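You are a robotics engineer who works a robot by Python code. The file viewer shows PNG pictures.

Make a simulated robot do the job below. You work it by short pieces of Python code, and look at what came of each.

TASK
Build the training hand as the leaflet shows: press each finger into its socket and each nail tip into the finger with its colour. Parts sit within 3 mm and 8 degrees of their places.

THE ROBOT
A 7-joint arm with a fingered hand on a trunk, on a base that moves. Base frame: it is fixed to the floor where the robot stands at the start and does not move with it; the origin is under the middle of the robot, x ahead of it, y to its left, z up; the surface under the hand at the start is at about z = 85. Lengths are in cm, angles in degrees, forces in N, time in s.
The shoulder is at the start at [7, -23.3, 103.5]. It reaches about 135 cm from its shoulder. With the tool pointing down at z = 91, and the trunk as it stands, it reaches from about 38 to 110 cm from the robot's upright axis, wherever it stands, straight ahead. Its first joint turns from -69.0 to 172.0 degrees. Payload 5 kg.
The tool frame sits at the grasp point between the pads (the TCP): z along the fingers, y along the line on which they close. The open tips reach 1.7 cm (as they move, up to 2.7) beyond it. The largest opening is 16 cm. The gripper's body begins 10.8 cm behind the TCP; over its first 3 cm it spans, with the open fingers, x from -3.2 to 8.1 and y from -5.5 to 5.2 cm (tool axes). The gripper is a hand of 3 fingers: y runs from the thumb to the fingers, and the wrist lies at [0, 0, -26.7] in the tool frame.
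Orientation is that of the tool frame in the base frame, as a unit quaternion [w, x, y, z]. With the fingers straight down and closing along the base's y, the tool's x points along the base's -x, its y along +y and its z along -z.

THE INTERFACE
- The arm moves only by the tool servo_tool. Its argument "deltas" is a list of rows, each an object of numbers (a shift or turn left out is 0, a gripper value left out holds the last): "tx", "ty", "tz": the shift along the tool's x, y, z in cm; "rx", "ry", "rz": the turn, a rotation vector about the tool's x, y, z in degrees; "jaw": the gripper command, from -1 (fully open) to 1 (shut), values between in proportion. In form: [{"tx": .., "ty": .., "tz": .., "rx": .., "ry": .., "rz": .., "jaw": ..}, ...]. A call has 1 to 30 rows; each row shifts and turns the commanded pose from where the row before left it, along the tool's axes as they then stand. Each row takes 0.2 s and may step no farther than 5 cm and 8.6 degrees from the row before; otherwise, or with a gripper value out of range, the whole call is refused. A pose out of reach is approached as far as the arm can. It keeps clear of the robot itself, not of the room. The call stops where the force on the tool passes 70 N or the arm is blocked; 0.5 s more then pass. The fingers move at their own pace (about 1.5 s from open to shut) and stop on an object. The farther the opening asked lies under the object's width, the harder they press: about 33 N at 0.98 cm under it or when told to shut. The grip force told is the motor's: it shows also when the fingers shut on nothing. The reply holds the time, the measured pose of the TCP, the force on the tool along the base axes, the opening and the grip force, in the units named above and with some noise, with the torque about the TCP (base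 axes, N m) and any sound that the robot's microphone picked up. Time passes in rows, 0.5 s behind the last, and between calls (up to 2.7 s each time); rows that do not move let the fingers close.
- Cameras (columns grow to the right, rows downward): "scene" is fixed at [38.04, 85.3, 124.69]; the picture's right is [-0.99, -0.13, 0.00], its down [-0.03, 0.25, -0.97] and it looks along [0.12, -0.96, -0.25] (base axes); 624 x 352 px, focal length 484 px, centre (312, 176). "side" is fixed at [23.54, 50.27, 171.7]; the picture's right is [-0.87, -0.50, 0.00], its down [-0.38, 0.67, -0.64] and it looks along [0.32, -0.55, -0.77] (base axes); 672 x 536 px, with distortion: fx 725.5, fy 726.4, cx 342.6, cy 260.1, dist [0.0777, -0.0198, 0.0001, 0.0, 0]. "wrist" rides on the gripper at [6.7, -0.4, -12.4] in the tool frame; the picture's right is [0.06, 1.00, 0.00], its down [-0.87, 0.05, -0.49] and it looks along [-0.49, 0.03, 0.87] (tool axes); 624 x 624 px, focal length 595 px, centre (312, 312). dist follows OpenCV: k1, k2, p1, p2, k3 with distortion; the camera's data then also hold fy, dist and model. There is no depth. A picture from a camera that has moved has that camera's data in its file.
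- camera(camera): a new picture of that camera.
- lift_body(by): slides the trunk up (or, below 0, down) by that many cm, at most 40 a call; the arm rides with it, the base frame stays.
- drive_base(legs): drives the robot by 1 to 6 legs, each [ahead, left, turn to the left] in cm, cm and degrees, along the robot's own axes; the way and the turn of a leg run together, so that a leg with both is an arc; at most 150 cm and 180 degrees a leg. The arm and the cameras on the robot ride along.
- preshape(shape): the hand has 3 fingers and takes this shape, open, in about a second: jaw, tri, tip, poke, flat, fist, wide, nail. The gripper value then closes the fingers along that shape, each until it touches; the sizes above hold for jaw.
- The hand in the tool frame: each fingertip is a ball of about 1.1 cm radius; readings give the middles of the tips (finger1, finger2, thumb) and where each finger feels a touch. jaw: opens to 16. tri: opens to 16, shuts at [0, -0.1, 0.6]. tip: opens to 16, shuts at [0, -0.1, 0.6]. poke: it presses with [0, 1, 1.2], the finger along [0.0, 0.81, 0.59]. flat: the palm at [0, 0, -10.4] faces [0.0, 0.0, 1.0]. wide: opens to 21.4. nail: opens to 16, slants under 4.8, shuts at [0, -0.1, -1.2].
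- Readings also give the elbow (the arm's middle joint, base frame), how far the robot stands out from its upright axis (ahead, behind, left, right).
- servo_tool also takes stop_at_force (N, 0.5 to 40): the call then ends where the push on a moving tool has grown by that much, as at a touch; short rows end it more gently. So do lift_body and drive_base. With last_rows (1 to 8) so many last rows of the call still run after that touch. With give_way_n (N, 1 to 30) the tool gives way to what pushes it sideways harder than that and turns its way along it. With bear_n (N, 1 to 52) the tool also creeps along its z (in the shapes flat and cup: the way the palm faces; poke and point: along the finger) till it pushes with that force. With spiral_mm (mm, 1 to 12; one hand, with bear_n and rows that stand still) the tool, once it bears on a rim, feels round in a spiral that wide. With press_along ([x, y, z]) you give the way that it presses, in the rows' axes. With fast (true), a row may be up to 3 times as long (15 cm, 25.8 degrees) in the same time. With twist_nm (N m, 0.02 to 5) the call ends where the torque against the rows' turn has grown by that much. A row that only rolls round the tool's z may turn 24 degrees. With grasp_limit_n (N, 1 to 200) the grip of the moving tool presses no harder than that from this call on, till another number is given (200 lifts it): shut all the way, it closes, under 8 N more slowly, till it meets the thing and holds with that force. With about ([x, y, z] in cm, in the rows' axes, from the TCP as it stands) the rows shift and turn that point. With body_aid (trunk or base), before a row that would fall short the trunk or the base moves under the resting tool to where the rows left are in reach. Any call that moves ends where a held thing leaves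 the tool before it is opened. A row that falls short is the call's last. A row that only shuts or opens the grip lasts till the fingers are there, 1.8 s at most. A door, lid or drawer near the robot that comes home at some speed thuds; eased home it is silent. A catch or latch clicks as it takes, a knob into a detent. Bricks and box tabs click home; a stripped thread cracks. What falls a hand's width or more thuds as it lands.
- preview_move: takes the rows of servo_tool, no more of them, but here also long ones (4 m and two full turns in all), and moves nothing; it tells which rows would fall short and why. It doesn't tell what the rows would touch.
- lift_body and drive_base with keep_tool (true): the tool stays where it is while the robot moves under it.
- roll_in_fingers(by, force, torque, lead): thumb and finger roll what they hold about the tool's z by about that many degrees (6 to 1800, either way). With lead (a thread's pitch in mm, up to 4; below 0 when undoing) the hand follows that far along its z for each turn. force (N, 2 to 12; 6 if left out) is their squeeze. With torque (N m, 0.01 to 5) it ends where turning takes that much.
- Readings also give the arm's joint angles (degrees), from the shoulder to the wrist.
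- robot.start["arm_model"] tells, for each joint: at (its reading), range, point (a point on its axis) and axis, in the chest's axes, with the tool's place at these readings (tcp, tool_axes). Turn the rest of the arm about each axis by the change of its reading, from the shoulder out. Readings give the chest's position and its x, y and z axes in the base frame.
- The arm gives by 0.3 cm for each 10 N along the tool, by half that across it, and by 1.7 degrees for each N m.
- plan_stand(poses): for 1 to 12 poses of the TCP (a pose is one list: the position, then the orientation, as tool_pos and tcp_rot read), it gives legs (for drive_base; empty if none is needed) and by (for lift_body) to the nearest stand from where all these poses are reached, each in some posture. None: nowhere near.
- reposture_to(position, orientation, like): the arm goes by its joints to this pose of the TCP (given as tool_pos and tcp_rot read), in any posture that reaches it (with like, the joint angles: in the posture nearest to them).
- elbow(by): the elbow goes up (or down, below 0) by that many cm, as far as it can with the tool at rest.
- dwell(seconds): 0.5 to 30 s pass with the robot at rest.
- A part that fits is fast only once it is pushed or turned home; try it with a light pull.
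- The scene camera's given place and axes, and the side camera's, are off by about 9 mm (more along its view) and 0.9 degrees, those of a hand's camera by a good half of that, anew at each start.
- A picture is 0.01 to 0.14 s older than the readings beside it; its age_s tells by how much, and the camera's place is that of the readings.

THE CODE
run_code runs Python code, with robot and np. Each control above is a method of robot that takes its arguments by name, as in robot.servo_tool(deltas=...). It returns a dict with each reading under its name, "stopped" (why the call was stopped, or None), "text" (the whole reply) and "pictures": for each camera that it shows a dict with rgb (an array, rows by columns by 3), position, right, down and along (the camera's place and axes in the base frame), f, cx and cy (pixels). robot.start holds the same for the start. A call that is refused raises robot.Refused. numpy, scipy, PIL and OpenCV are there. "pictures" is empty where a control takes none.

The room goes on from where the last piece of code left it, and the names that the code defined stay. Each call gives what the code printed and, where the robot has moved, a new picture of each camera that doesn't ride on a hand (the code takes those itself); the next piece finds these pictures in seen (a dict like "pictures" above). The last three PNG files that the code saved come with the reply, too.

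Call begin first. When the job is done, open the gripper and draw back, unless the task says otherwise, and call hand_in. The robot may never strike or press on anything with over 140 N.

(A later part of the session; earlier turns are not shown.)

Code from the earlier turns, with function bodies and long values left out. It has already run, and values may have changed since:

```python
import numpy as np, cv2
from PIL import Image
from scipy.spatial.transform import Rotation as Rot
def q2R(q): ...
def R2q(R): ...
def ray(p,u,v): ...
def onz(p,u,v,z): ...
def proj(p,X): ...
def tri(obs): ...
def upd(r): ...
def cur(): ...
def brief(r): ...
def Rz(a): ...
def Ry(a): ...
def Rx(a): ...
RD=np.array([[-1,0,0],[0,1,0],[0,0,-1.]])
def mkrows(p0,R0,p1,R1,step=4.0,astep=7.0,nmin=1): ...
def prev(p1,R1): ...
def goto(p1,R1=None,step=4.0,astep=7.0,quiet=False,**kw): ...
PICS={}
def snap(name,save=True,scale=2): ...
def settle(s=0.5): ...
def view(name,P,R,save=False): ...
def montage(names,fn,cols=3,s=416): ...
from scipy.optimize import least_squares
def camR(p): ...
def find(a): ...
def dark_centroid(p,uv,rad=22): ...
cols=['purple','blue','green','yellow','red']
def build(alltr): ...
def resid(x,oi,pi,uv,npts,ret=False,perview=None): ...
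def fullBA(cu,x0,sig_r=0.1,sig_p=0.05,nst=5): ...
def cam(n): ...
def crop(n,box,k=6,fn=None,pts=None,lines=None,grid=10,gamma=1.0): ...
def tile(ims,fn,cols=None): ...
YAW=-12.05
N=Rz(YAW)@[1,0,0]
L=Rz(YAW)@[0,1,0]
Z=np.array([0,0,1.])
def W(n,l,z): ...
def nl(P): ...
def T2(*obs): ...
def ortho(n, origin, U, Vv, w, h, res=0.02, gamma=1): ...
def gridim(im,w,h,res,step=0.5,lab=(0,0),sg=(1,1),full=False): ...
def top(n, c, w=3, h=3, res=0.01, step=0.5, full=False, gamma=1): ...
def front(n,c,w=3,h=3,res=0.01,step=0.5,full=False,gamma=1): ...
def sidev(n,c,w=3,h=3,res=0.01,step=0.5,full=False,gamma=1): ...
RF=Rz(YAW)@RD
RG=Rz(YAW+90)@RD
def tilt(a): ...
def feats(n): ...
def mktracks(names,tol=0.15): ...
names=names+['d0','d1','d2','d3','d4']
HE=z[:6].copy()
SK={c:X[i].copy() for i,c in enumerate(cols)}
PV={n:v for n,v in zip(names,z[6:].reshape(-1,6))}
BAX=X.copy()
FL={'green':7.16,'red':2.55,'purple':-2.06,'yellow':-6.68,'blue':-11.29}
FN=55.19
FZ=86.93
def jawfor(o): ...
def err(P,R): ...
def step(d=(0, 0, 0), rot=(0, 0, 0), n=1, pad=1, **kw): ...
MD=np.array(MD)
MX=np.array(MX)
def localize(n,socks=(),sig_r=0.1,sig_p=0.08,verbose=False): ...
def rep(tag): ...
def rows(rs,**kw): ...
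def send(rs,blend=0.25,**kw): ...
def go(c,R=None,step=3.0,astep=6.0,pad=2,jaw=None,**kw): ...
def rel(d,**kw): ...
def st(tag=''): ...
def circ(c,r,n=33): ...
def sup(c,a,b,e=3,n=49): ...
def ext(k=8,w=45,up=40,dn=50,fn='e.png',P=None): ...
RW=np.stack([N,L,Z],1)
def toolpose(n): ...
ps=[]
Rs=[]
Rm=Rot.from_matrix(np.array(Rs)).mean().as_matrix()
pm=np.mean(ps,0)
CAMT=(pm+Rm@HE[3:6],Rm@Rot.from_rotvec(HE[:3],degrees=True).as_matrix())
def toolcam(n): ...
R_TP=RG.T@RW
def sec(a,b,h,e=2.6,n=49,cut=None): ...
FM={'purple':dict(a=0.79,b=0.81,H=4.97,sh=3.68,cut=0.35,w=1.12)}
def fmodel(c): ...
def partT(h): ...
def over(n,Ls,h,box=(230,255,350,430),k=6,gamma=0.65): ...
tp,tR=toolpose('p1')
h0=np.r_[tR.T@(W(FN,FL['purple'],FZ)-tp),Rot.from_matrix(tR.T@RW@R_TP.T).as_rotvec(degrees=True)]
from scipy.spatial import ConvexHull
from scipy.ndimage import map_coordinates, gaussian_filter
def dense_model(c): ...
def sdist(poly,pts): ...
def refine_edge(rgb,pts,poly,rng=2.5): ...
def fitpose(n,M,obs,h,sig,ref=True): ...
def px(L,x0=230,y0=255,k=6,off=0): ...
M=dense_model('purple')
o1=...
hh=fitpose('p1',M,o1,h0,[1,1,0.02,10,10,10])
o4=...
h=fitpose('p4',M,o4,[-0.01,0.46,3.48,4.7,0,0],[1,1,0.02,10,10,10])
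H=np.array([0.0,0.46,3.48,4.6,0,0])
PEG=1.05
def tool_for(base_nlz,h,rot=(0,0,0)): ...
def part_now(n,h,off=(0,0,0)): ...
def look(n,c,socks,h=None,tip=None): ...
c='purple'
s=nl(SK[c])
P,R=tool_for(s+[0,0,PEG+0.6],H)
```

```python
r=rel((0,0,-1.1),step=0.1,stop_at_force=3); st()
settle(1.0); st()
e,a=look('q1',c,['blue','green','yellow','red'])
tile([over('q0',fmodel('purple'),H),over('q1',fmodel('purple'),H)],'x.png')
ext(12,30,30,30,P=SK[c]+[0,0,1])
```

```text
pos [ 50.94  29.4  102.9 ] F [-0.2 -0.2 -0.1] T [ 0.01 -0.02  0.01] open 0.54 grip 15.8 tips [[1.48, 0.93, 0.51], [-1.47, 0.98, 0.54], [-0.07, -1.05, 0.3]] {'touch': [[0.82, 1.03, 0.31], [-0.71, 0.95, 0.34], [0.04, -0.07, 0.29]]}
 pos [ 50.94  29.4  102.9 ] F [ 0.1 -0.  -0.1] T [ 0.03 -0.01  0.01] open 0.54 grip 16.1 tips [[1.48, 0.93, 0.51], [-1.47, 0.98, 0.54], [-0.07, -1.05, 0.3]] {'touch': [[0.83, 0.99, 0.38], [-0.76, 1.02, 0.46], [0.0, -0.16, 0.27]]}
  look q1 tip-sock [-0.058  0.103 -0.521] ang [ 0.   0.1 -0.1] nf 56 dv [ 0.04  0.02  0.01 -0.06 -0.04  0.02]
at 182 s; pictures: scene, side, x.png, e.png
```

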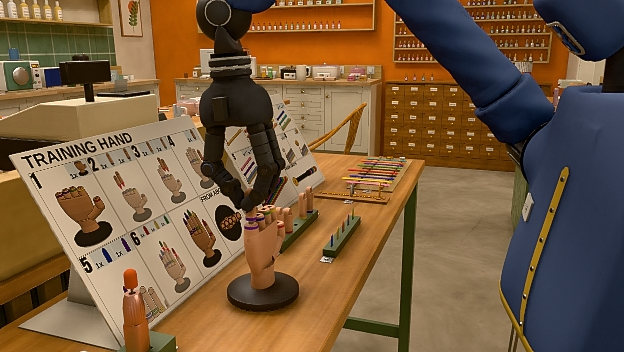

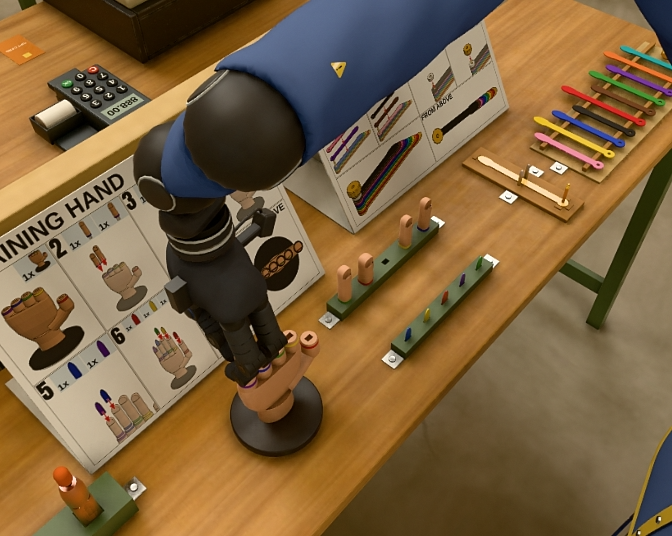

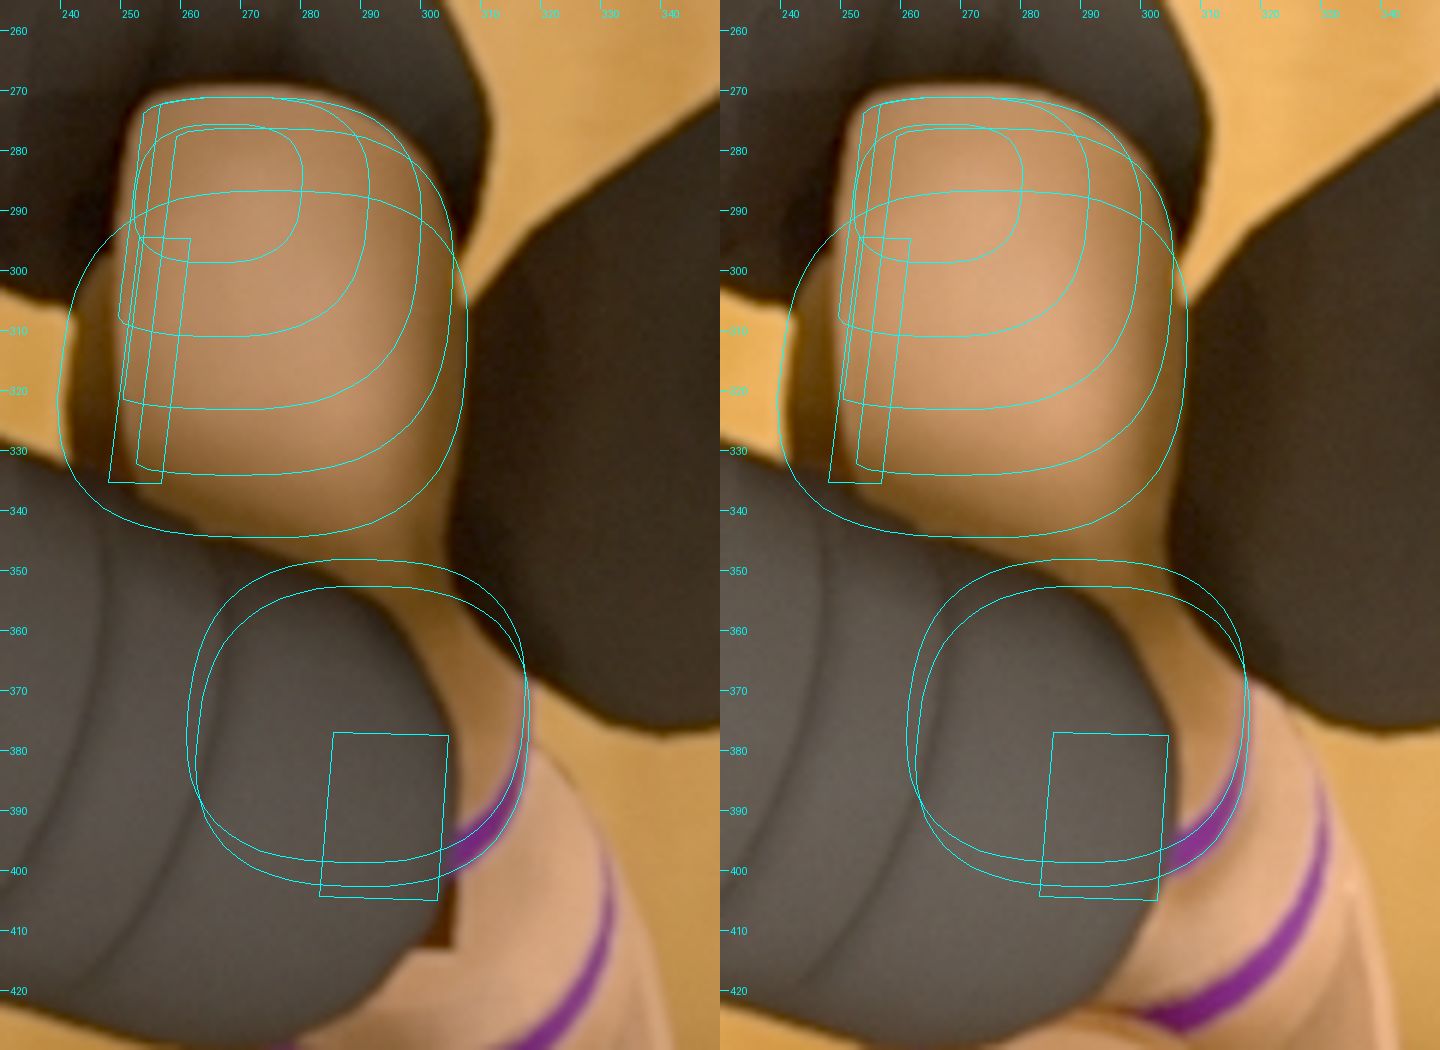

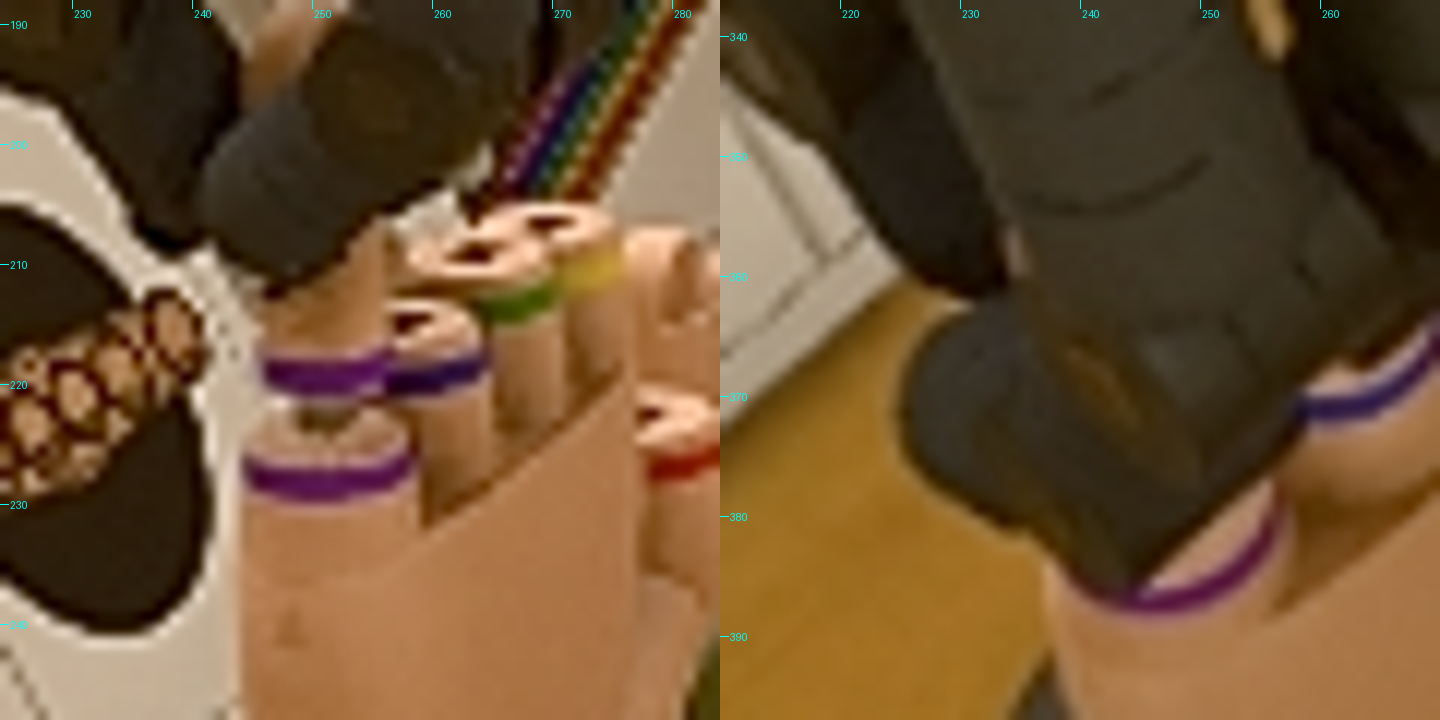

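```python
rel((0.04,-0.06,0))
for i in range(9):
    r=rel((0,0,-0.12),pad=3,stop_at_force=14); st()
    if r['stopped'] or r['mean force'][2]>10: break
e,a=look('q2',c,['blue','green','yellow','red'])
tile([over('q1',fmodel('purple'),H),over('q2',fmodel('purple'),H)],'x.png')
ext(12,30,30,30,P=SK[c]+[0,0,1])
```

```text
pos [ 50.96  29.38 102.78] F [0.4 0.3 0.2] T [ 0.03  0.01 -0.03] open 0.53 grip 15.9 tips [[1.48, 0.93, 0.51], [-1.47, 0.98, 0.54], [-0.07, -1.05, 0.3]] {'touch': [[0.8, 1.03, 0.36], [-0.84, 1.02, 0.44], [0.01, -0.13, 0.36]]}
 pos [ 51.03  29.32 102.83] F [ 0.3  0.3 -0.2] T [-0.02 -0.02 -0.02] open 0.53 grip 15.9 tips [[1.48, 0.93, 0.51], [-1.47, 0.98, 0.54], [-0.07, -1.05, 0.3]] {'touch': [[0.82, 0.93, 0.28], [-0.77, 0.95, 0.39], [-0.01, -0.09, 0.3]]}
 pos [ 51.16  29.37 102.55] F [0.3 0.6 0.2] T [0.02 0.04 0.02] open 0.53 grip 16.0 tips [[1.48, 0.93, 0.51], [-1.47, 0.98, 0.54], [-0.07, -1.05, 0.3]] {'touch': [[0.84, 1.0, 0.22], [-0.83, 1.07, 0.35], [0.04, -0.19, 0.31]]}
 pos [ 50.91  29.31 102.64] F [0.2 1.1 0.2] T [ 0.01 -0.01 -0.01] open 0.53 grip 15.4 tips [[1.48, 0.93, 0.51], [-1.47, 0.98, 0.54], [-0.07, -1.05, 0.3]] {'touch': [[0.85, 0.97, 0.2], [-0.77, 0.95, 0.46], [0.05, -0.09, 0.3]]}
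 pos [ 51.02  29.29 102.37] F [-0.2  0.8  0.6] T [ 0.04 -0.02 -0.01] open 0.53 grip 16.3 tips [[1.48, 0.93, 0.51], [-1.47, 0.98, 0.54], [-0.07, -1.05, 0.3]] {'touch': [[0.79, 0.96, 0.27], [-0.78, 1.02, 0.42], [0.02, -0.12, 0.29]]}
 pos [ 51.05  29.31 102.27] F [0.  1.1 1.1] T [ 0.05 -0.01 -0.01] open 0.53 grip 16.0 tips [[1.48, 0.93, 0.51], [-1.47, 0.98, 0.54], [-0.07, -1.05, 0.3]] {'touch': [[0.82, 1.01, 0.29], [-0.78, 1.1, 0.46], [-0.06, -0.11, 0.33]]}
SOUND snap
 pos [ 51.04  29.36 102.25] F [0.2 2.1 4.7] T [0.03 0.04 0.03] open 0.53 grip 16.1 tips [[1.48, 0.93, 0.51], [-1.47, 0.98, 0.54], [-0.07, -1.05, 0.3]] {'touch': [[0.8, 0.96, 0.3], [-0.78, 1.04, 0.39], [0.03, -0.08, 0.3]], 'heard': 'snap'}
 pos [ 50.84  29.37 102.19] F [-0.   2.3  6.7] T [ 0.05  0.01 -0.01] open 0.53 grip 15.9 tips [[1.48, 0.93, 0.51], [-1.47, 0.98, 0.54], [-0.07, -1.05, 0.3]] {'touch': [[0.82, 0.88, 0.33], [-0.83, 1.0, 0.34], [-0.03, -0.11, 0.36]]}
 pos [ 50.86  29.36 102.15] F [-0.2  2.9  8.8] T [ 0.01  0.04 -0.03] open 0.54 grip 16.7 tips [[1.47, 0.95, 0.42], [-1.47, 0.98, 0.54], [-0.02, -1.0, 0.18]] {'touch': [[0.75, 1.01, 0.34], [-0.8, 0.96, 0.26], [-0.01, -0.13, 0.26]]}
  look q2 tip-sock [ 0.019  0.052 -1.229] ang [ 0.1  0.2 -0.1] nf 51 dv [-0.03 -0.09 -0.    0.05  0.02  0.06]
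at 192 s; pictures: scene, side, x.png, e.png
```

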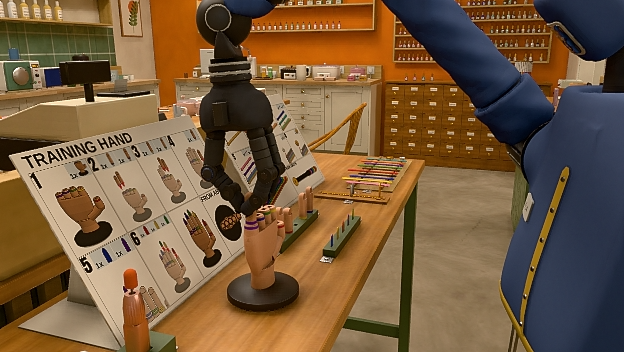

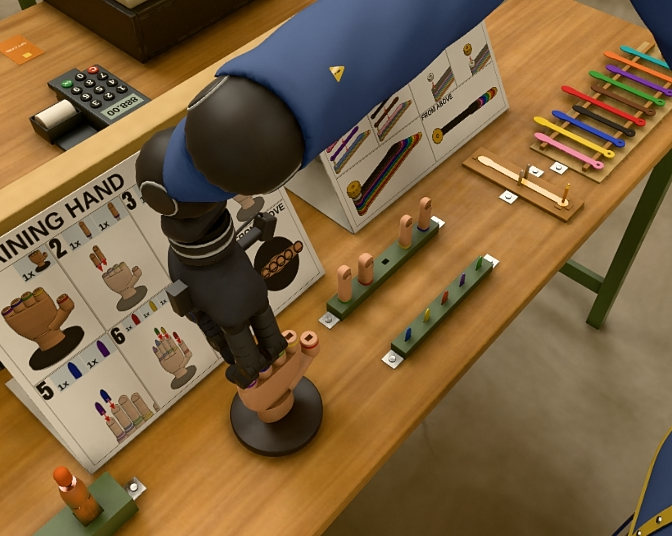

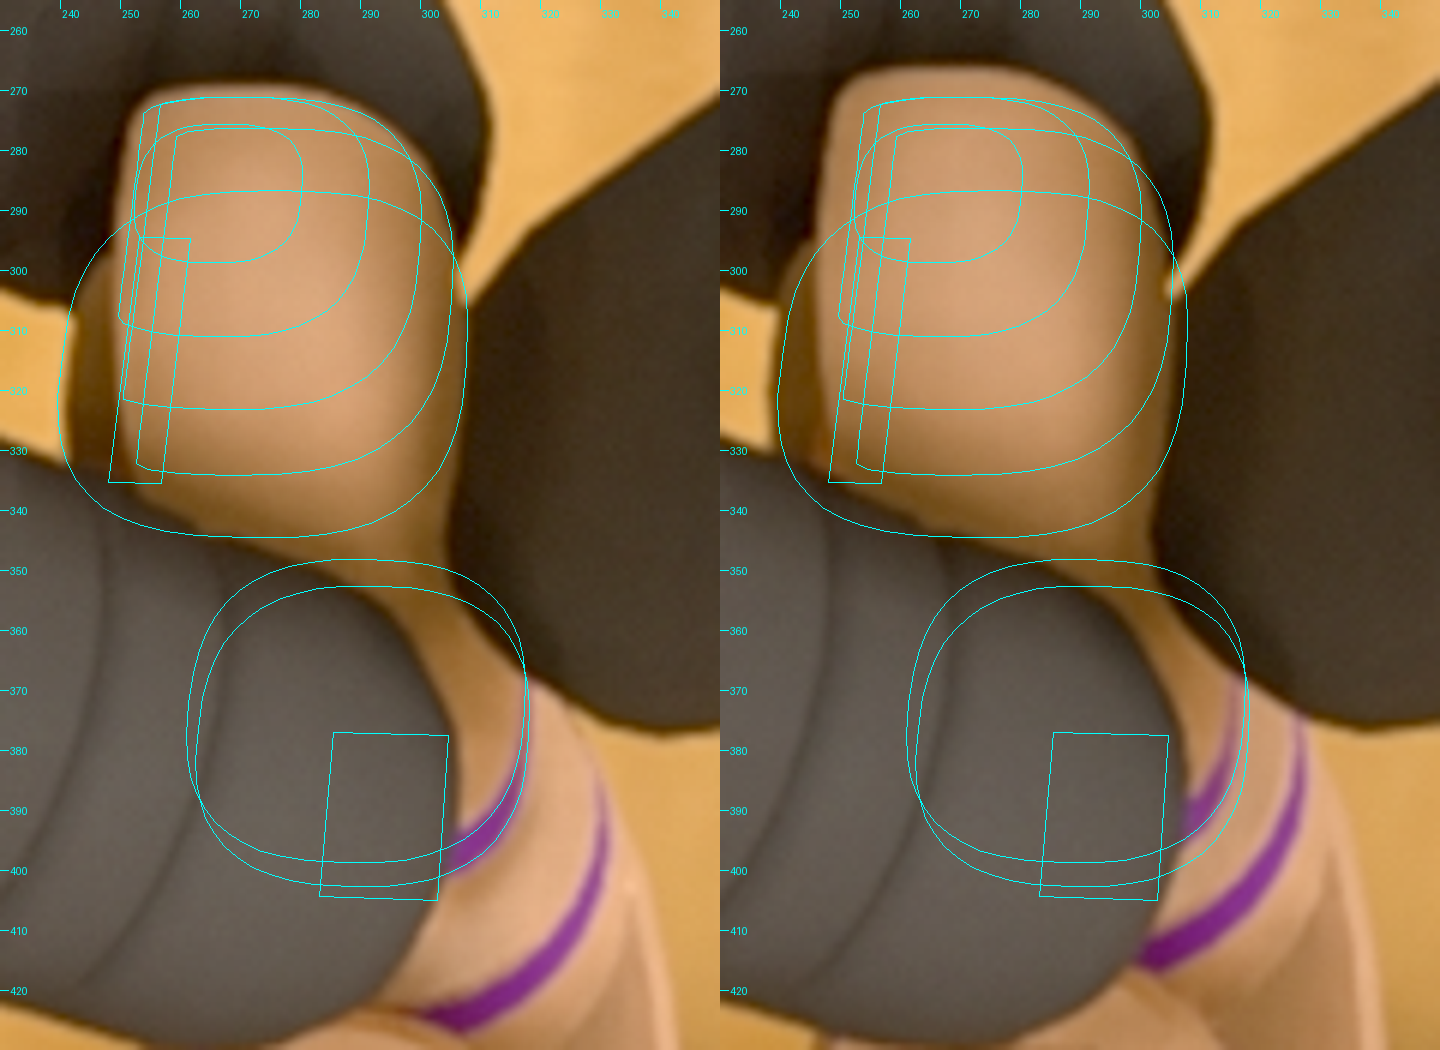

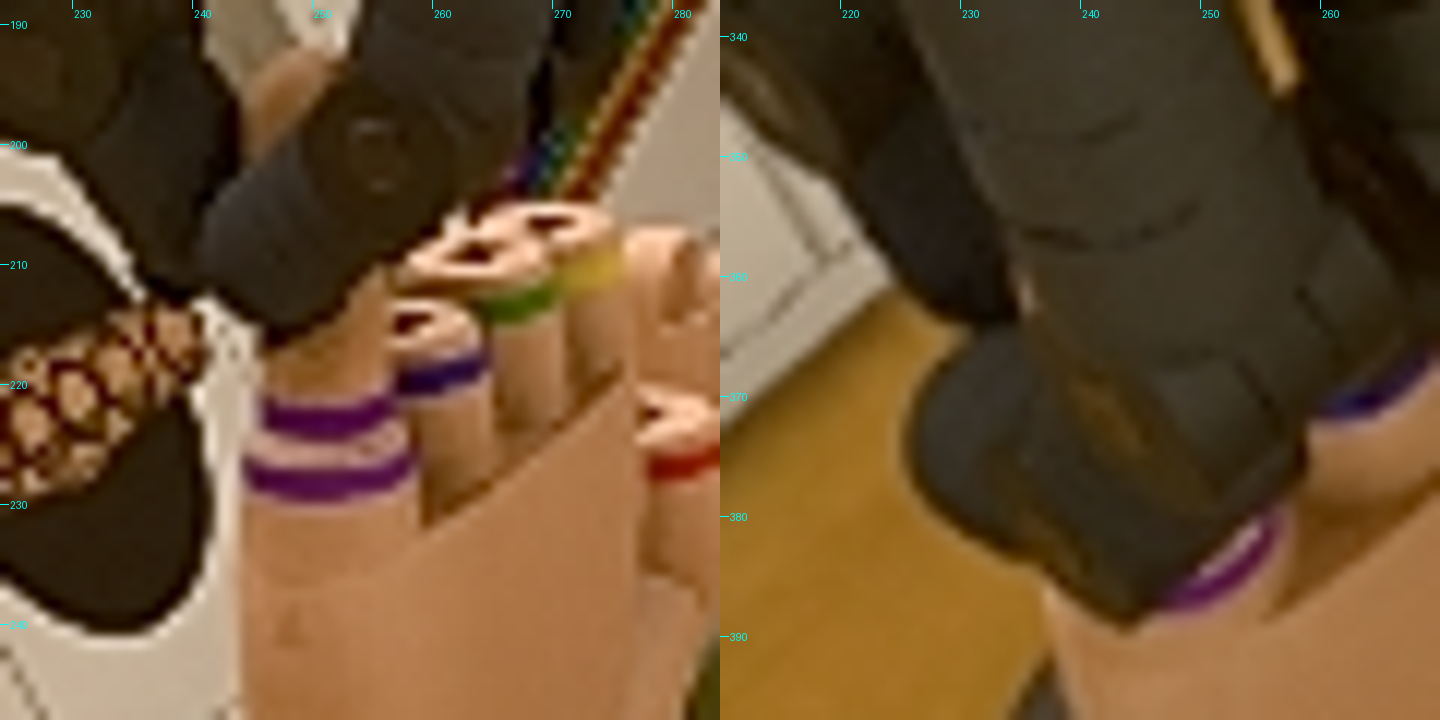

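```python
for i in range(6):
    r=rel((0,0,0.1),pad=3); st()
    if r['mean force'][2]<-1.0: break
r=send([{'jaw':jawfor(1.6)},{},{}],grasp_limit_n=8); st()
r=send([{'jaw':jawfor(3.2)},{},{}]); st()
rel((0,0,6),step=1.5,stop_at_force=5)
go((51.2,24,110),RG)
snap('q3',False); localize('q3',['green','yellow','red'],verbose=True)
def wover(n,Ls,base,box=None,k=5,rot=(0,0,0),gamma=0.8,hw=60,hh=90):
    R=Rot.from_rotvec(W(*rot),degrees=True).as_matrix()@RW; Ls=[W(*base)+l@R.T for l in Ls]
    u,v=proj(cam(n),np.vstack(Ls).mean(0))
    return crop(n,box or (u-hw,v-hh,u+hw,v+hh),k,lines=Ls,gamma=gamma)
wover('q3',fmodel('purple'),nl(SK['purple'])).save('x.png')
ext(12,30,45,15,P=SK[c]+[0,0,1])
```

```text
pos [ 50.87  29.38 102.17] F [-0.8  1.7  5.2] T [ 0.03  0.04 -0.03] open 0.54 grip 15.8 tips [[1.47, 0.95, 0.42], [-1.47, 0.98, 0.54], [-0.02, -1.0, 0.18]] {'touch': [[0.78, 0.86, 0.42], [-0.77, 1.01, 0.39], [0.03, -0.11, 0.31]]}
 pos [ 50.87  29.38 102.17] F [-0.1  1.7  5.9] T [-0.    0.01  0.01] open 0.54 grip 15.9 tips [[1.47, 0.95, 0.42], [-1.47, 0.98, 0.54], [-0.02, -1.0, 0.18]] {'touch': [[0.71, 0.88, 0.37], [-0.81, 1.05, 0.29], [0.05, -0.06, 0.26]]}
 pos [ 50.83  29.38 102.21] F [1.6 2.3 1.2] T [ 0.03 -0.03 -0.04] open 0.54 grip 16.3 tips [[1.47, 0.95, 0.42], [-1.47, 0.98, 0.54], [0.0, -1.01, 0.35]] {'touch': [[0.8, 0.94, 0.38], [-0.83, 1.03, 0.26], [0.01, -0.1, 0.28]]}
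 pos [ 50.85  29.38 102.22] F [1.1 1.4 0.2] T [-0.03 -0.01 -0.02] open 0.55 grip 16.0 tips [[1.46, 0.87, 0.52], [-1.47, 0.98, 0.54], [0.0, -1.01, 0.35]] {'touch': [[0.77, 0.94, 0.44], [-0.79, 1.01, 0.29], [-0.07, -0.05, 0.2]]}
 pos [ 50.85  29.38 102.24] F [ 0.6  0.9 -2.3] T [ 0.02 -0.03 -0.04] open 0.54 grip 15.6 tips [[1.46, 0.87, 0.52], [-1.47, 0.98, 0.54], [0.0, -1.01, 0.35]] {'touch': [[0.77, 0.97, 0.4], [-0.73, 1.0, 0.37], [-0.01, -0.08, 0.36]]}
 pos [ 51.08  29.43 102.47] F [ 1.9  2.9 -1.4] T [ 0.03 -0.03 -0.07] open 1.65 grip 0.1 tips [[1.6, 2.15, 0.59], [-1.47, 2.09, 0.72], [0.03, -1.98, 0.48]] {'touch': [[0.7, 1.98, 0.52], [-0.81, 2.0, 0.46], None]}
 pos [ 51.06  29.42 102.48] F [-0.2  0.8 -0.3] T [-0.01 -0.01 -0.05] open 3.12 grip 0.1 tips [[1.51, 2.71, 0.67], [-1.54, 2.75, 0.7], [-0.02, -2.8, 0.49]] {'touch': [None, [-0.77, 2.06, 0.66], None]}
q3 105 [ 0.108  0.005 -0.15  -0.031  0.003 -0.252]
at 203 s; pictures: scene, side, x.png, e.png
```

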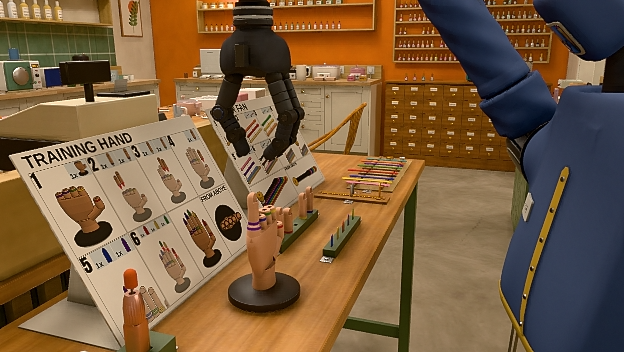

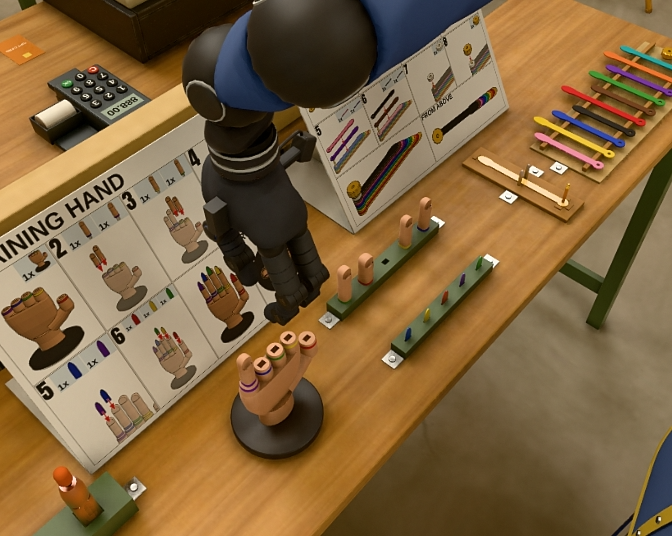

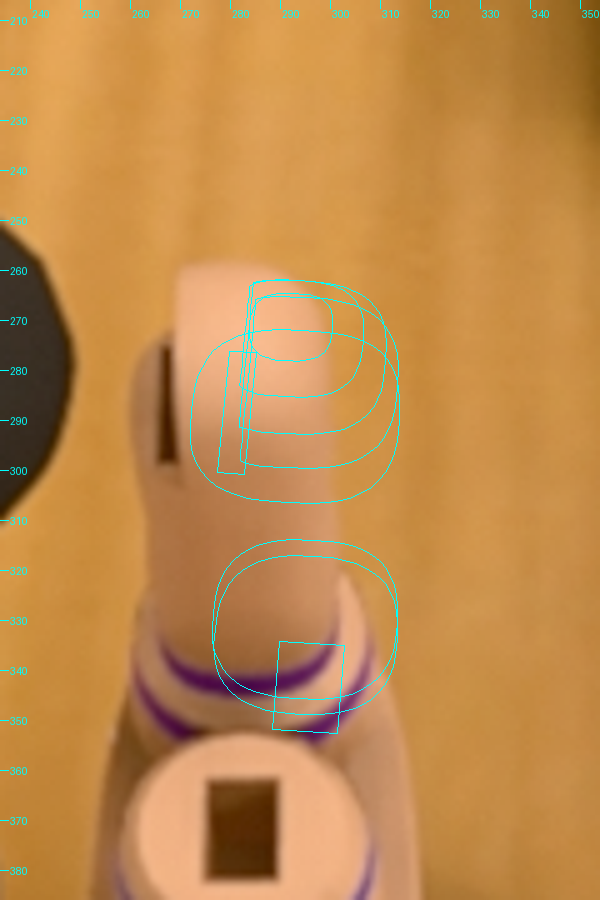

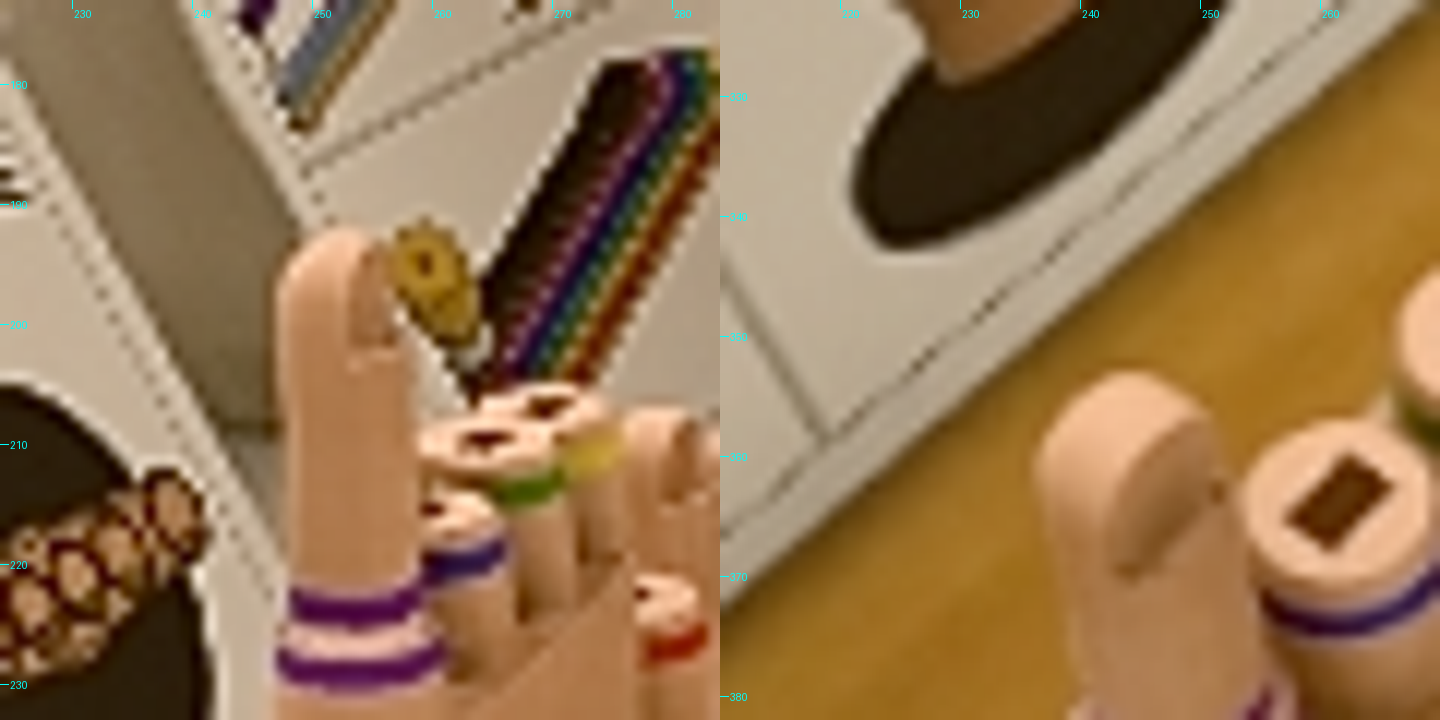

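```python
B=np.array([nl(x) for x in BAX])
bad=((B[:,0]>43.5)&(B[:,0]<57)&(B[:,1]>17)&(B[:,1]<33)&(B[:,2]>85.3))|((B[:,0]>43)&(B[:,0]<57)&(B[:,1]>-14)&(B[:,1]<10)&(B[:,2]>86.5))
keep=~bad[MX]; MD=MD[keep]; MX=MX[keep]; print(bad.sum(),len(MX))
SK0={c:nl(SK[c]) for c in cols}; HC=np.array([50.227,25.9,0])
HP=np.zeros(3)  # dn, dl, yaw of the hand
def sockpos(c,hp): return HC+Rz(hp[2])@(SK0[c]-HC)+[hp[0],hp[1],0]
def sethand(hp):
    global HP
    HP=np.array(hp)
    for c in cols: SK[c]=W(*sockpos(c,hp))
def fithand(ns,socks,hp0=None):
    hp0=HP if hp0 is None else hp0; obs=[]
    for n in ns:
        localize(n,())
        p=cam(n)
        for c in socks:
            uv=proj(p,W(*sockpos(c,hp0))); d=dark_centroid(p,uv,28)
            if d is not None and np.linalg.norm(d-uv)<20: obs.append((p,c,d))
    s=least_squares(lambda x:np.concatenate([proj(p,W(*sockpos(c,x)))-d for p,c,d in obs]),hp0,loss='soft_l1')
    print('hand',np.round(s.x,3),len(obs),'res',np.round(s.fun,1)); sethand(s.x)
send([{'jaw':-0.6},{}])
go((50.5,21,109),RG); snap('h1',False)
go((50,24,110),Rz(YAW+45)@RD); snap('h2',False)
go((49,24,109),RF); snap('h3',False)
fithand(['h1','h2','h3'],['blue','green','yellow','red'],[-0.25,0,3])
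fithand(['h1','h2','h3'],['blue','green','yellow','red'])
tile([wover(n,fmodel('purple'),nl(SK['purple']),rot=(0,0,HP[2]),k=4) for n in ['h1','h2','h3']],'x.png')
```

```text
48 4115
hand [-0.286  0.176  3.999] 12 res [-0.4 -0.1 -0.2 -0.1 -0.3 -0.  -0.3  0.1  0.1  0.2  0.1  0.1  0.2  0.1
  0.2  0.1 -0.3 -0.4 -0.2 -0.3 -0.2 -0.4 -0.  -0.1]
hand [-0.286  0.177  3.998] 12 res [-0.4 -0.1 -0.2 -0.1 -0.3  0.  -0.3  0.1  0.1  0.2  0.1  0.1  0.2  0.1
  0.2  0.1 -0.3 -0.4 -0.2 -0.3 -0.2 -0.4 -0.  -0.1]
at 210 s; pictures: scene, side, x.png
```

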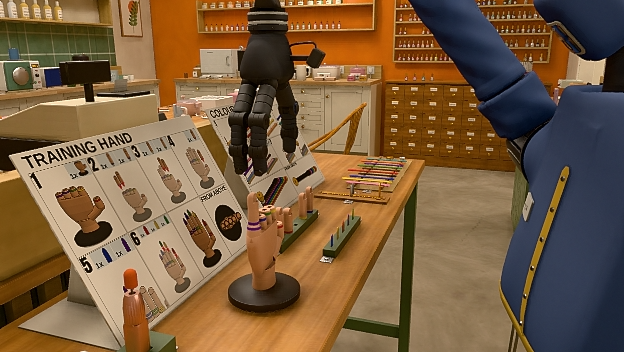

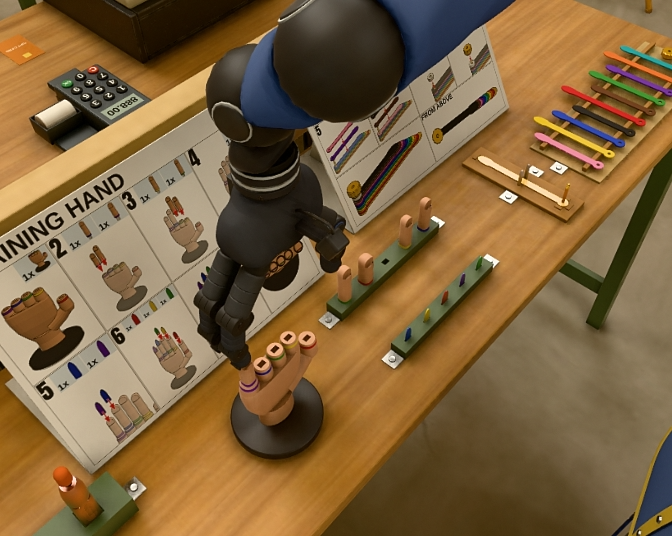

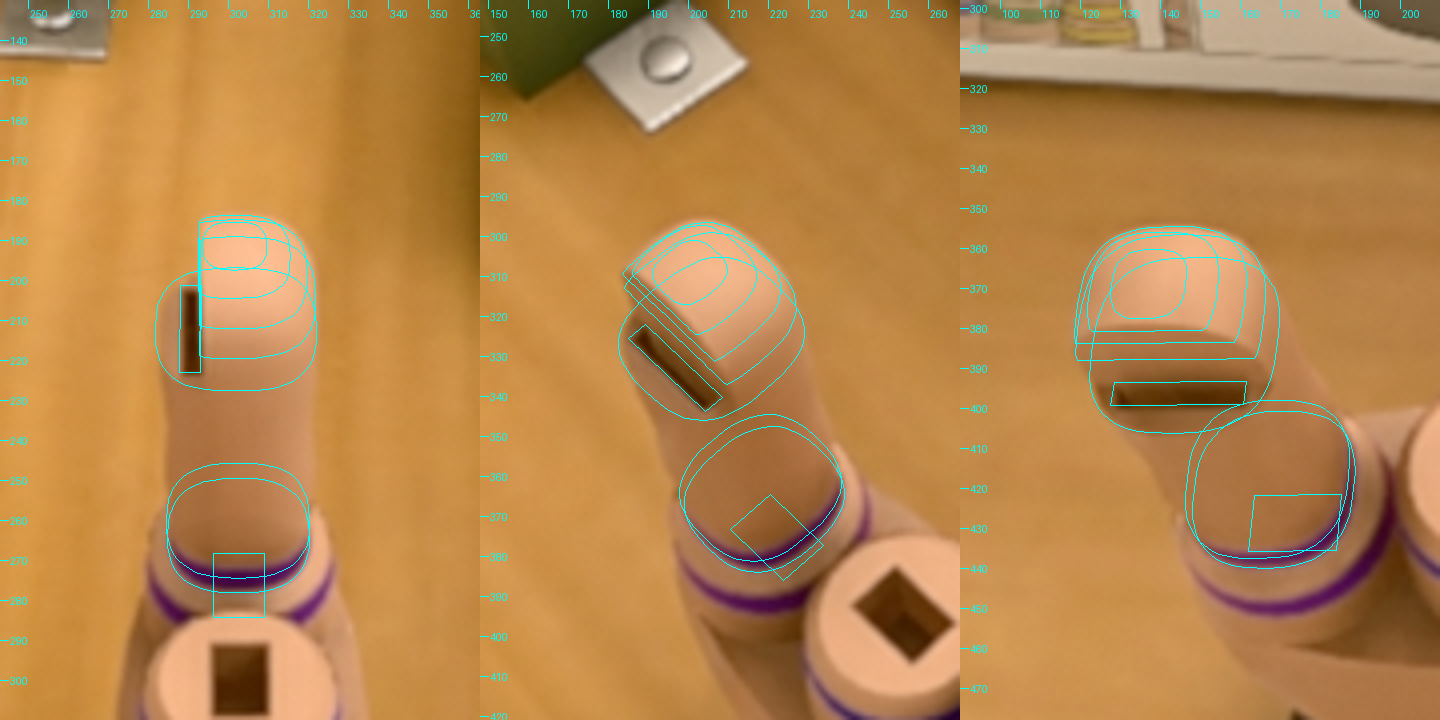

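```python
FM.update({'blue':dict(a=0.88,b=0.88,H=6.17,sh=4.87,cut=0.42,w=1.27),'yellow':dict(a=0.88,b=0.88,H=6.0,sh=4.7,cut=0.42,w=1.27),
'green':dict(a=0.92,b=0.92,H=6.85,sh=5.55,cut=0.45,w=1.32),'red':dict(a=1.03,b=1.03,H=5.3,sh=4.0,cut=0.55,w=1.42)})
ims=[]
for n in ['d1','d4']:
    for c in ['blue','yellow','green','red']:
        ims.append(wover(n,fmodel(c),(FN,FL[c],FZ),k=4,hw=48 if n=='d1' else 48,hh=90 if n=='d1' else 45))
M_=Image.new('RGB',(384*4,720+360))
for i,m in enumerate(ims): M_.paste(m,((i%4)*384,(i//4)*720))
M_.save('x.png')
```

```text
at 210 s; pictures: x.png
```

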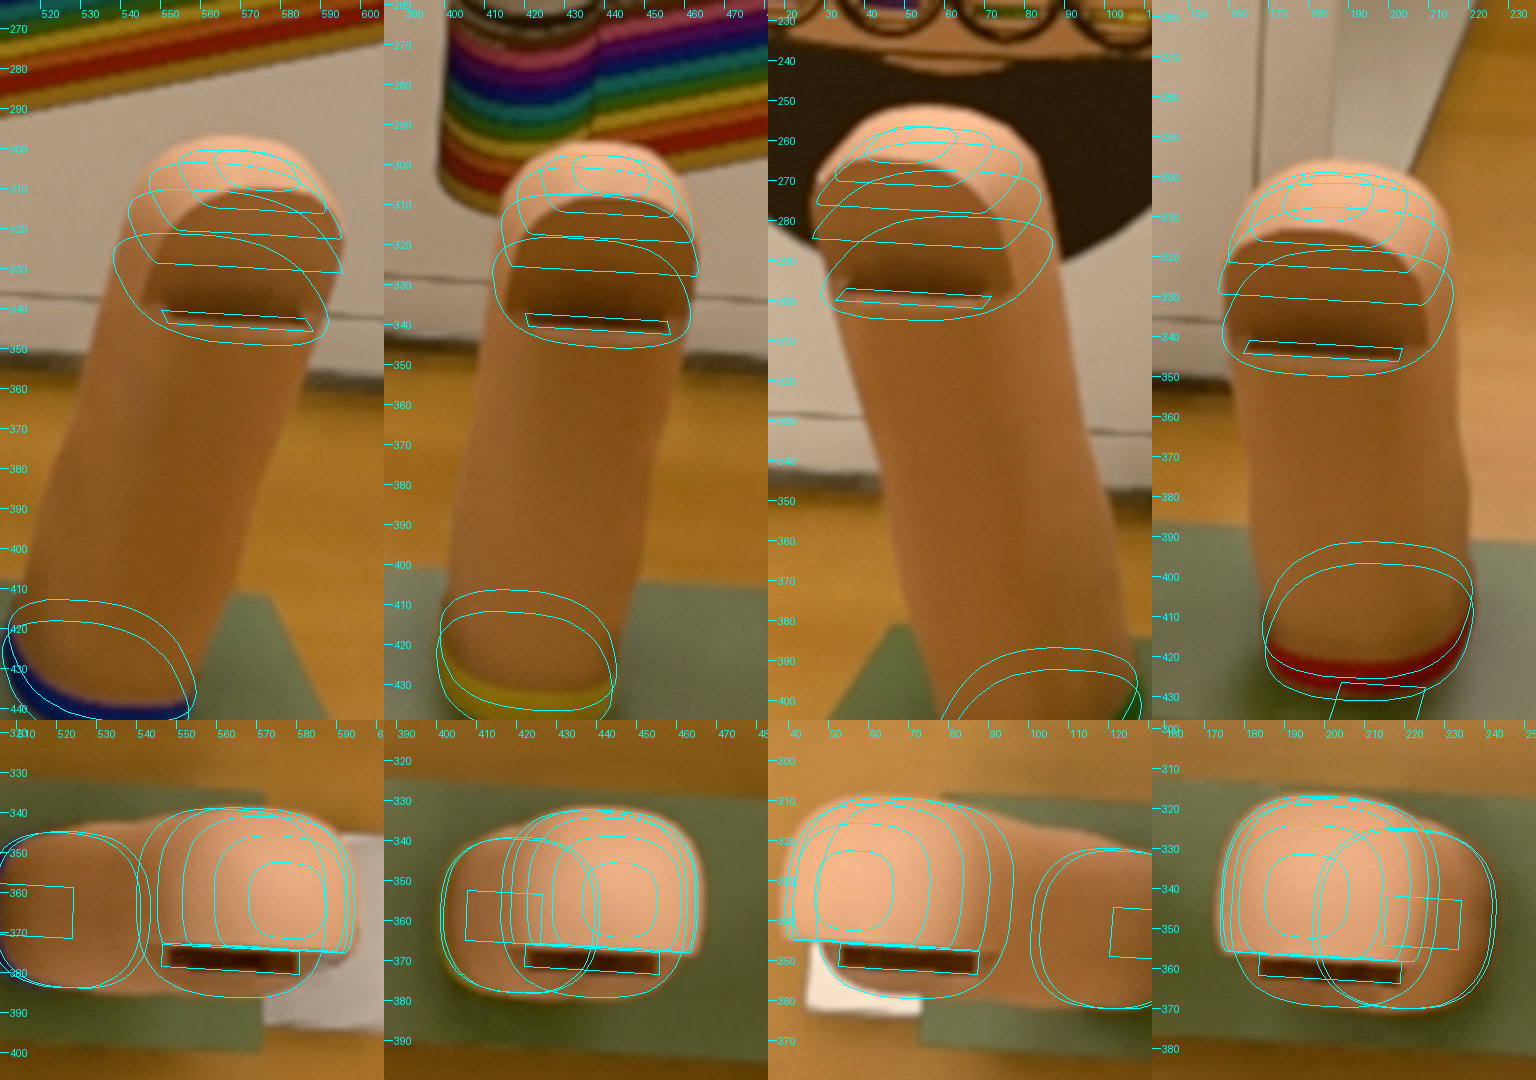

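```python
for c,(Hh,sh) in {'purple':(5.0,3.7),'blue':(6.3,4.98),'yellow':(6.1,4.8),'green':(7.03,5.7),'red':(5.38,4.08)}.items(): FM[c].update(H=Hh,sh=sh)
def hfrom(n,base):
    tp,tR=toolpose(n); return np.r_[tR.T@(W(*base)-tp),Rot.from_matrix(tR.T@RW@R_TP.T).as_rotvec(degrees=True)]
def nudge(target,tol=0.08,tries=4,axes=(1,1,1)):
    for i in range(tries):
        e=(nl(cur()[0])-np.array(target))*axes
        if np.abs(e).max()<tol: break
        rel(-e*0.7)
def pick_finger(c,below=0.35,dn=0.3,force=8):
    zg=FZ+FM[c]['sh']-below+0.6
    go((FN+dn,FL[c],101),RG,jaw=jawfor(3.4))
    go((FN+dn,FL[c],zg+2.5),RG,step=1.5,stop_at_force=6)
    go((FN+dn,FL[c],zg),RG,step=0.8,stop_at_force=5); nudge((FN+dn,FL[c],zg)); st()
    snap(c+'0',False); h0=hfrom(c+'0',(FN,FL[c],FZ)); print('h0',np.round(h0,2))
    send([{'jaw':jawfor(2*FM[c]['b']+0.5)},{}])
    send([{'jaw':1.0},{},{},{}],grasp_limit_n=force); st()
    snap(c+'1',False)
    return h0
BOX=(235,225,355,450)
go((50,12,109),RG)
c='blue'; h0=pick_finger(c)
tile([over(c+'0',fmodel(c),h0,BOX,5),over(c+'1',fmodel(c),h0,BOX,5)],'x.png')
```

```text
pos [ 55.54 -11.37  92.17] F [ 0.3 -0.1 -0.1] T [-0.01 -0.    0.01] open 3.43 grip 0.0 tips [[1.54, 2.81, 0.64], [-1.52, 2.81, 0.58], [0.07, -2.99, 0.45]] {}
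h0 [-0.07  0.25  5.22  0.04  0.04  0.05]
 pos [ 55.52 -11.36  92.18] F [-0.  -0.1  0.2] T [ 0.03 -0.03  0.  ] open 1.08 grip 7.9 tips [[1.5, 1.31, 0.51], [-1.46, 1.63, 0.55], [0.03, -1.53, 0.45]] {'touch': [[0.54, 1.19, 0.59], [-0.93, 1.05, 0.57], [-0.07, -0.63, 0.51]]}
at 225 s; pictures: scene, side, x.png
```

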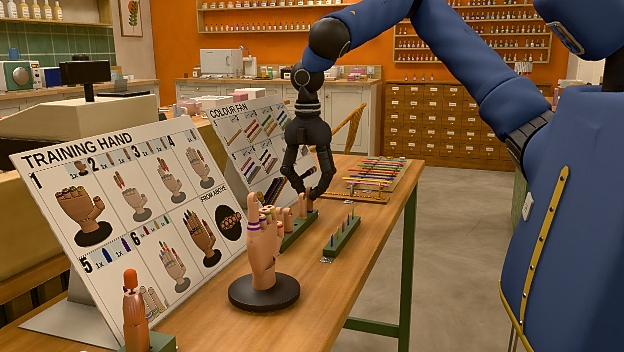

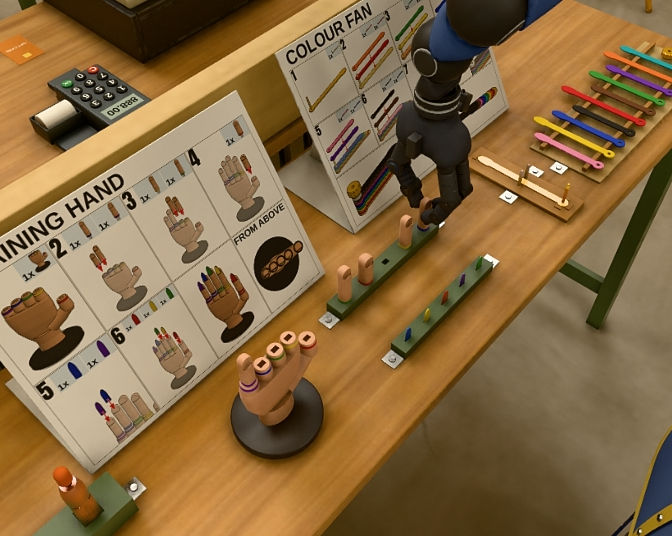

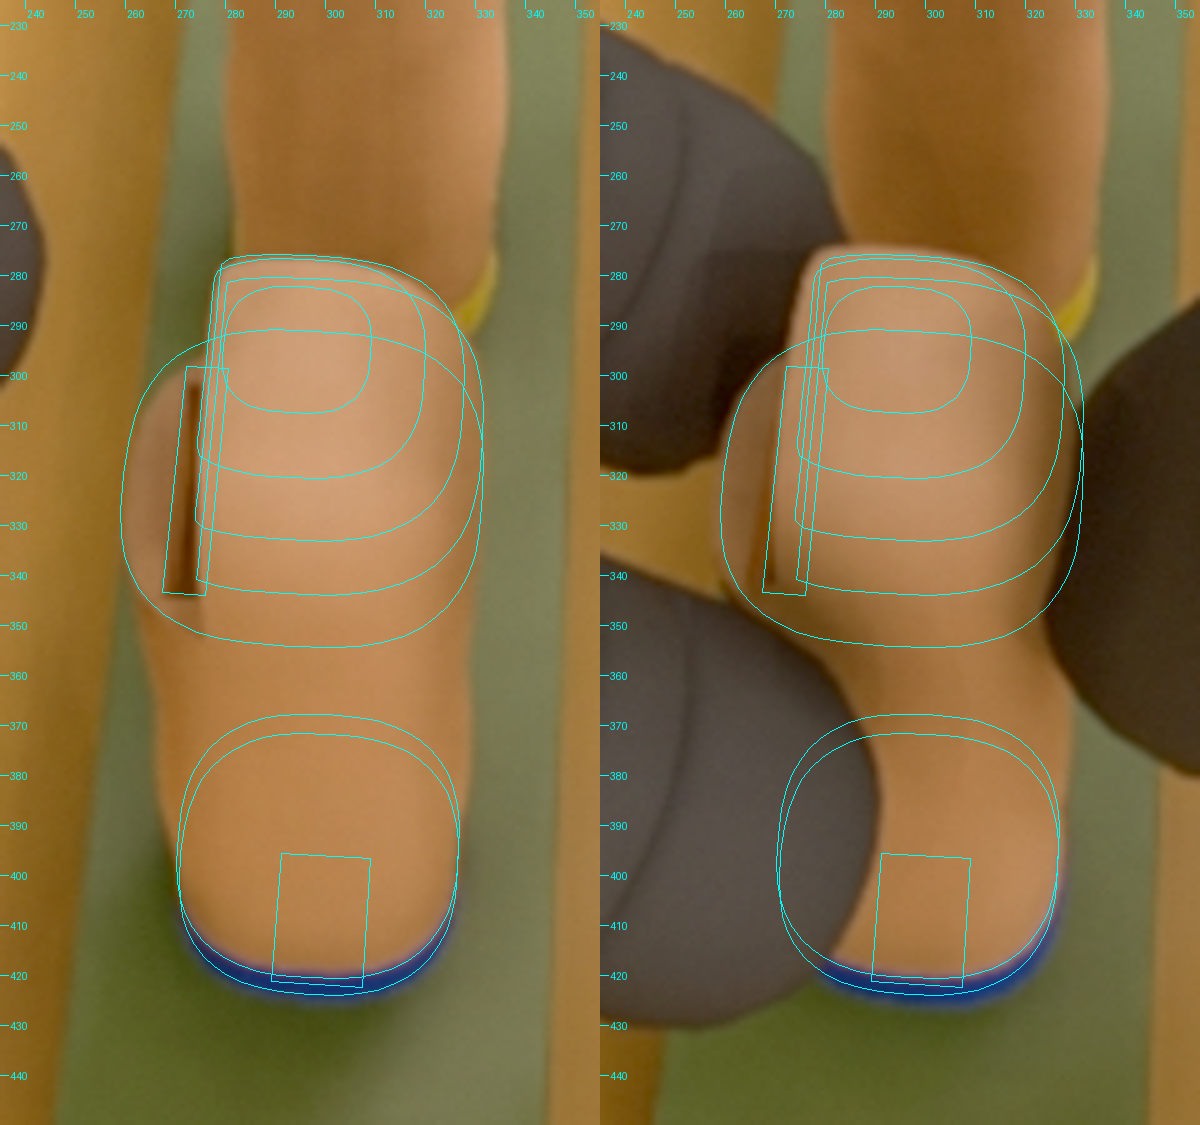

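```python
def autofit(n,c,h,sig=(1,1,0.02,5,5,1.0),it=3,ringang=(10,110)):
    M=dense_model(c); C=toolcam(n); h=np.array(h,float); h00=h.copy(); sig=np.array(sig)
    def pr(h,k): p,R=partT(h); return proj(C,p+M[k]@R.T)
    for i in range(it):
        obs={}
        for k,rngs in [('dome',[(-180,-15),(165,180)]),('ring',[ringang])]:
            poly=pr(h,k); hull=ConvexHull(poly); Vx=poly[hull.vertices]; Vx=np.vstack([Vx,Vx[:1]])
            d=np.r_[0,np.cumsum(np.linalg.norm(np.diff(Vx,axis=0),axis=1))]; s=np.arange(0,d[-1],3.0)
            P=np.stack([np.interp(s,d,Vx[:,0]),np.interp(s,d,Vx[:,1])],1)
            E=hull.equations; nr=E[(P@E[:,:2].T+E[:,2]).argmax(1),:2]; an=np.degrees(np.arctan2(nr[:,1],nr[:,0]))
            m=np.zeros(len(P),bool)
            for a,b in rngs: m|=(an>=a)&(an<=b)
            obs[k]=refine_edge(C['rgb'],P[m],poly,[5,3,2][min(i,2)])
        s=least_squares(lambda x:np.r_[np.concatenate([sdist(pr(x,k),v) for k,v in obs.items()])/0.7,(x-h00)/sig],h,x_scale=sig,loss='soft_l1'); h=s.x
    print('fit',n,np.round(h,3),'medres',np.round(np.median(np.abs(s.fun[:-6]))*0.7,2))
    return h
def lift_out():
    rel((0,0,0.6),step=0.2); rel((0,0,1.2),step=0.3); st(); rel((0,0,8),step=1.5); st()
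lift_out(); snap(c+'2',False)
ha=autofit(c+'0',c,h0); H=autofit(c+'2',c,ha+[0,0,-0.05,0,0,0])
tile([over(c+'0',fmodel(c),ha,BOX,5),over(c+'2',fmodel(c),H,BOX,5)],'x.png')
```

```text
pos [ 55.64 -11.38  93.98] F [-0.2  0.  -0.1] T [ 0.02 -0.01  0.  ] open 0.92 grip 5.8 tips [[1.46, 1.25, 0.61], [-1.46, 1.63, 0.55], [0.01, -1.59, 0.49]] {'touch': [[0.61, 1.25, 0.62], [-0.97, 1.12, 0.61], [-0.12, -0.56, 0.59]]}
 pos [ 55.35 -11.29 102.01] F [-0.2  0.1  0.2] T [0.02 0.   0.01] open 0.92 grip 4.9 tips [[1.46, 1.25, 0.61], [-1.46, 1.63, 0.55], [0.01, -1.59, 0.49]] {'touch': [[0.6, 1.18, 0.66], [-0.96, 1.09, 0.56], [-0.09, -0.69, 0.7]]}
fit blue0 [-0.212  0.241  5.22  -0.018 -1.738  0.125] medres 0.1
fit blue2 [-0.258  0.171  5.17   1.271 -2.649  4.495] medres 0.11
at 230 s; pictures: scene, side, x.png
```

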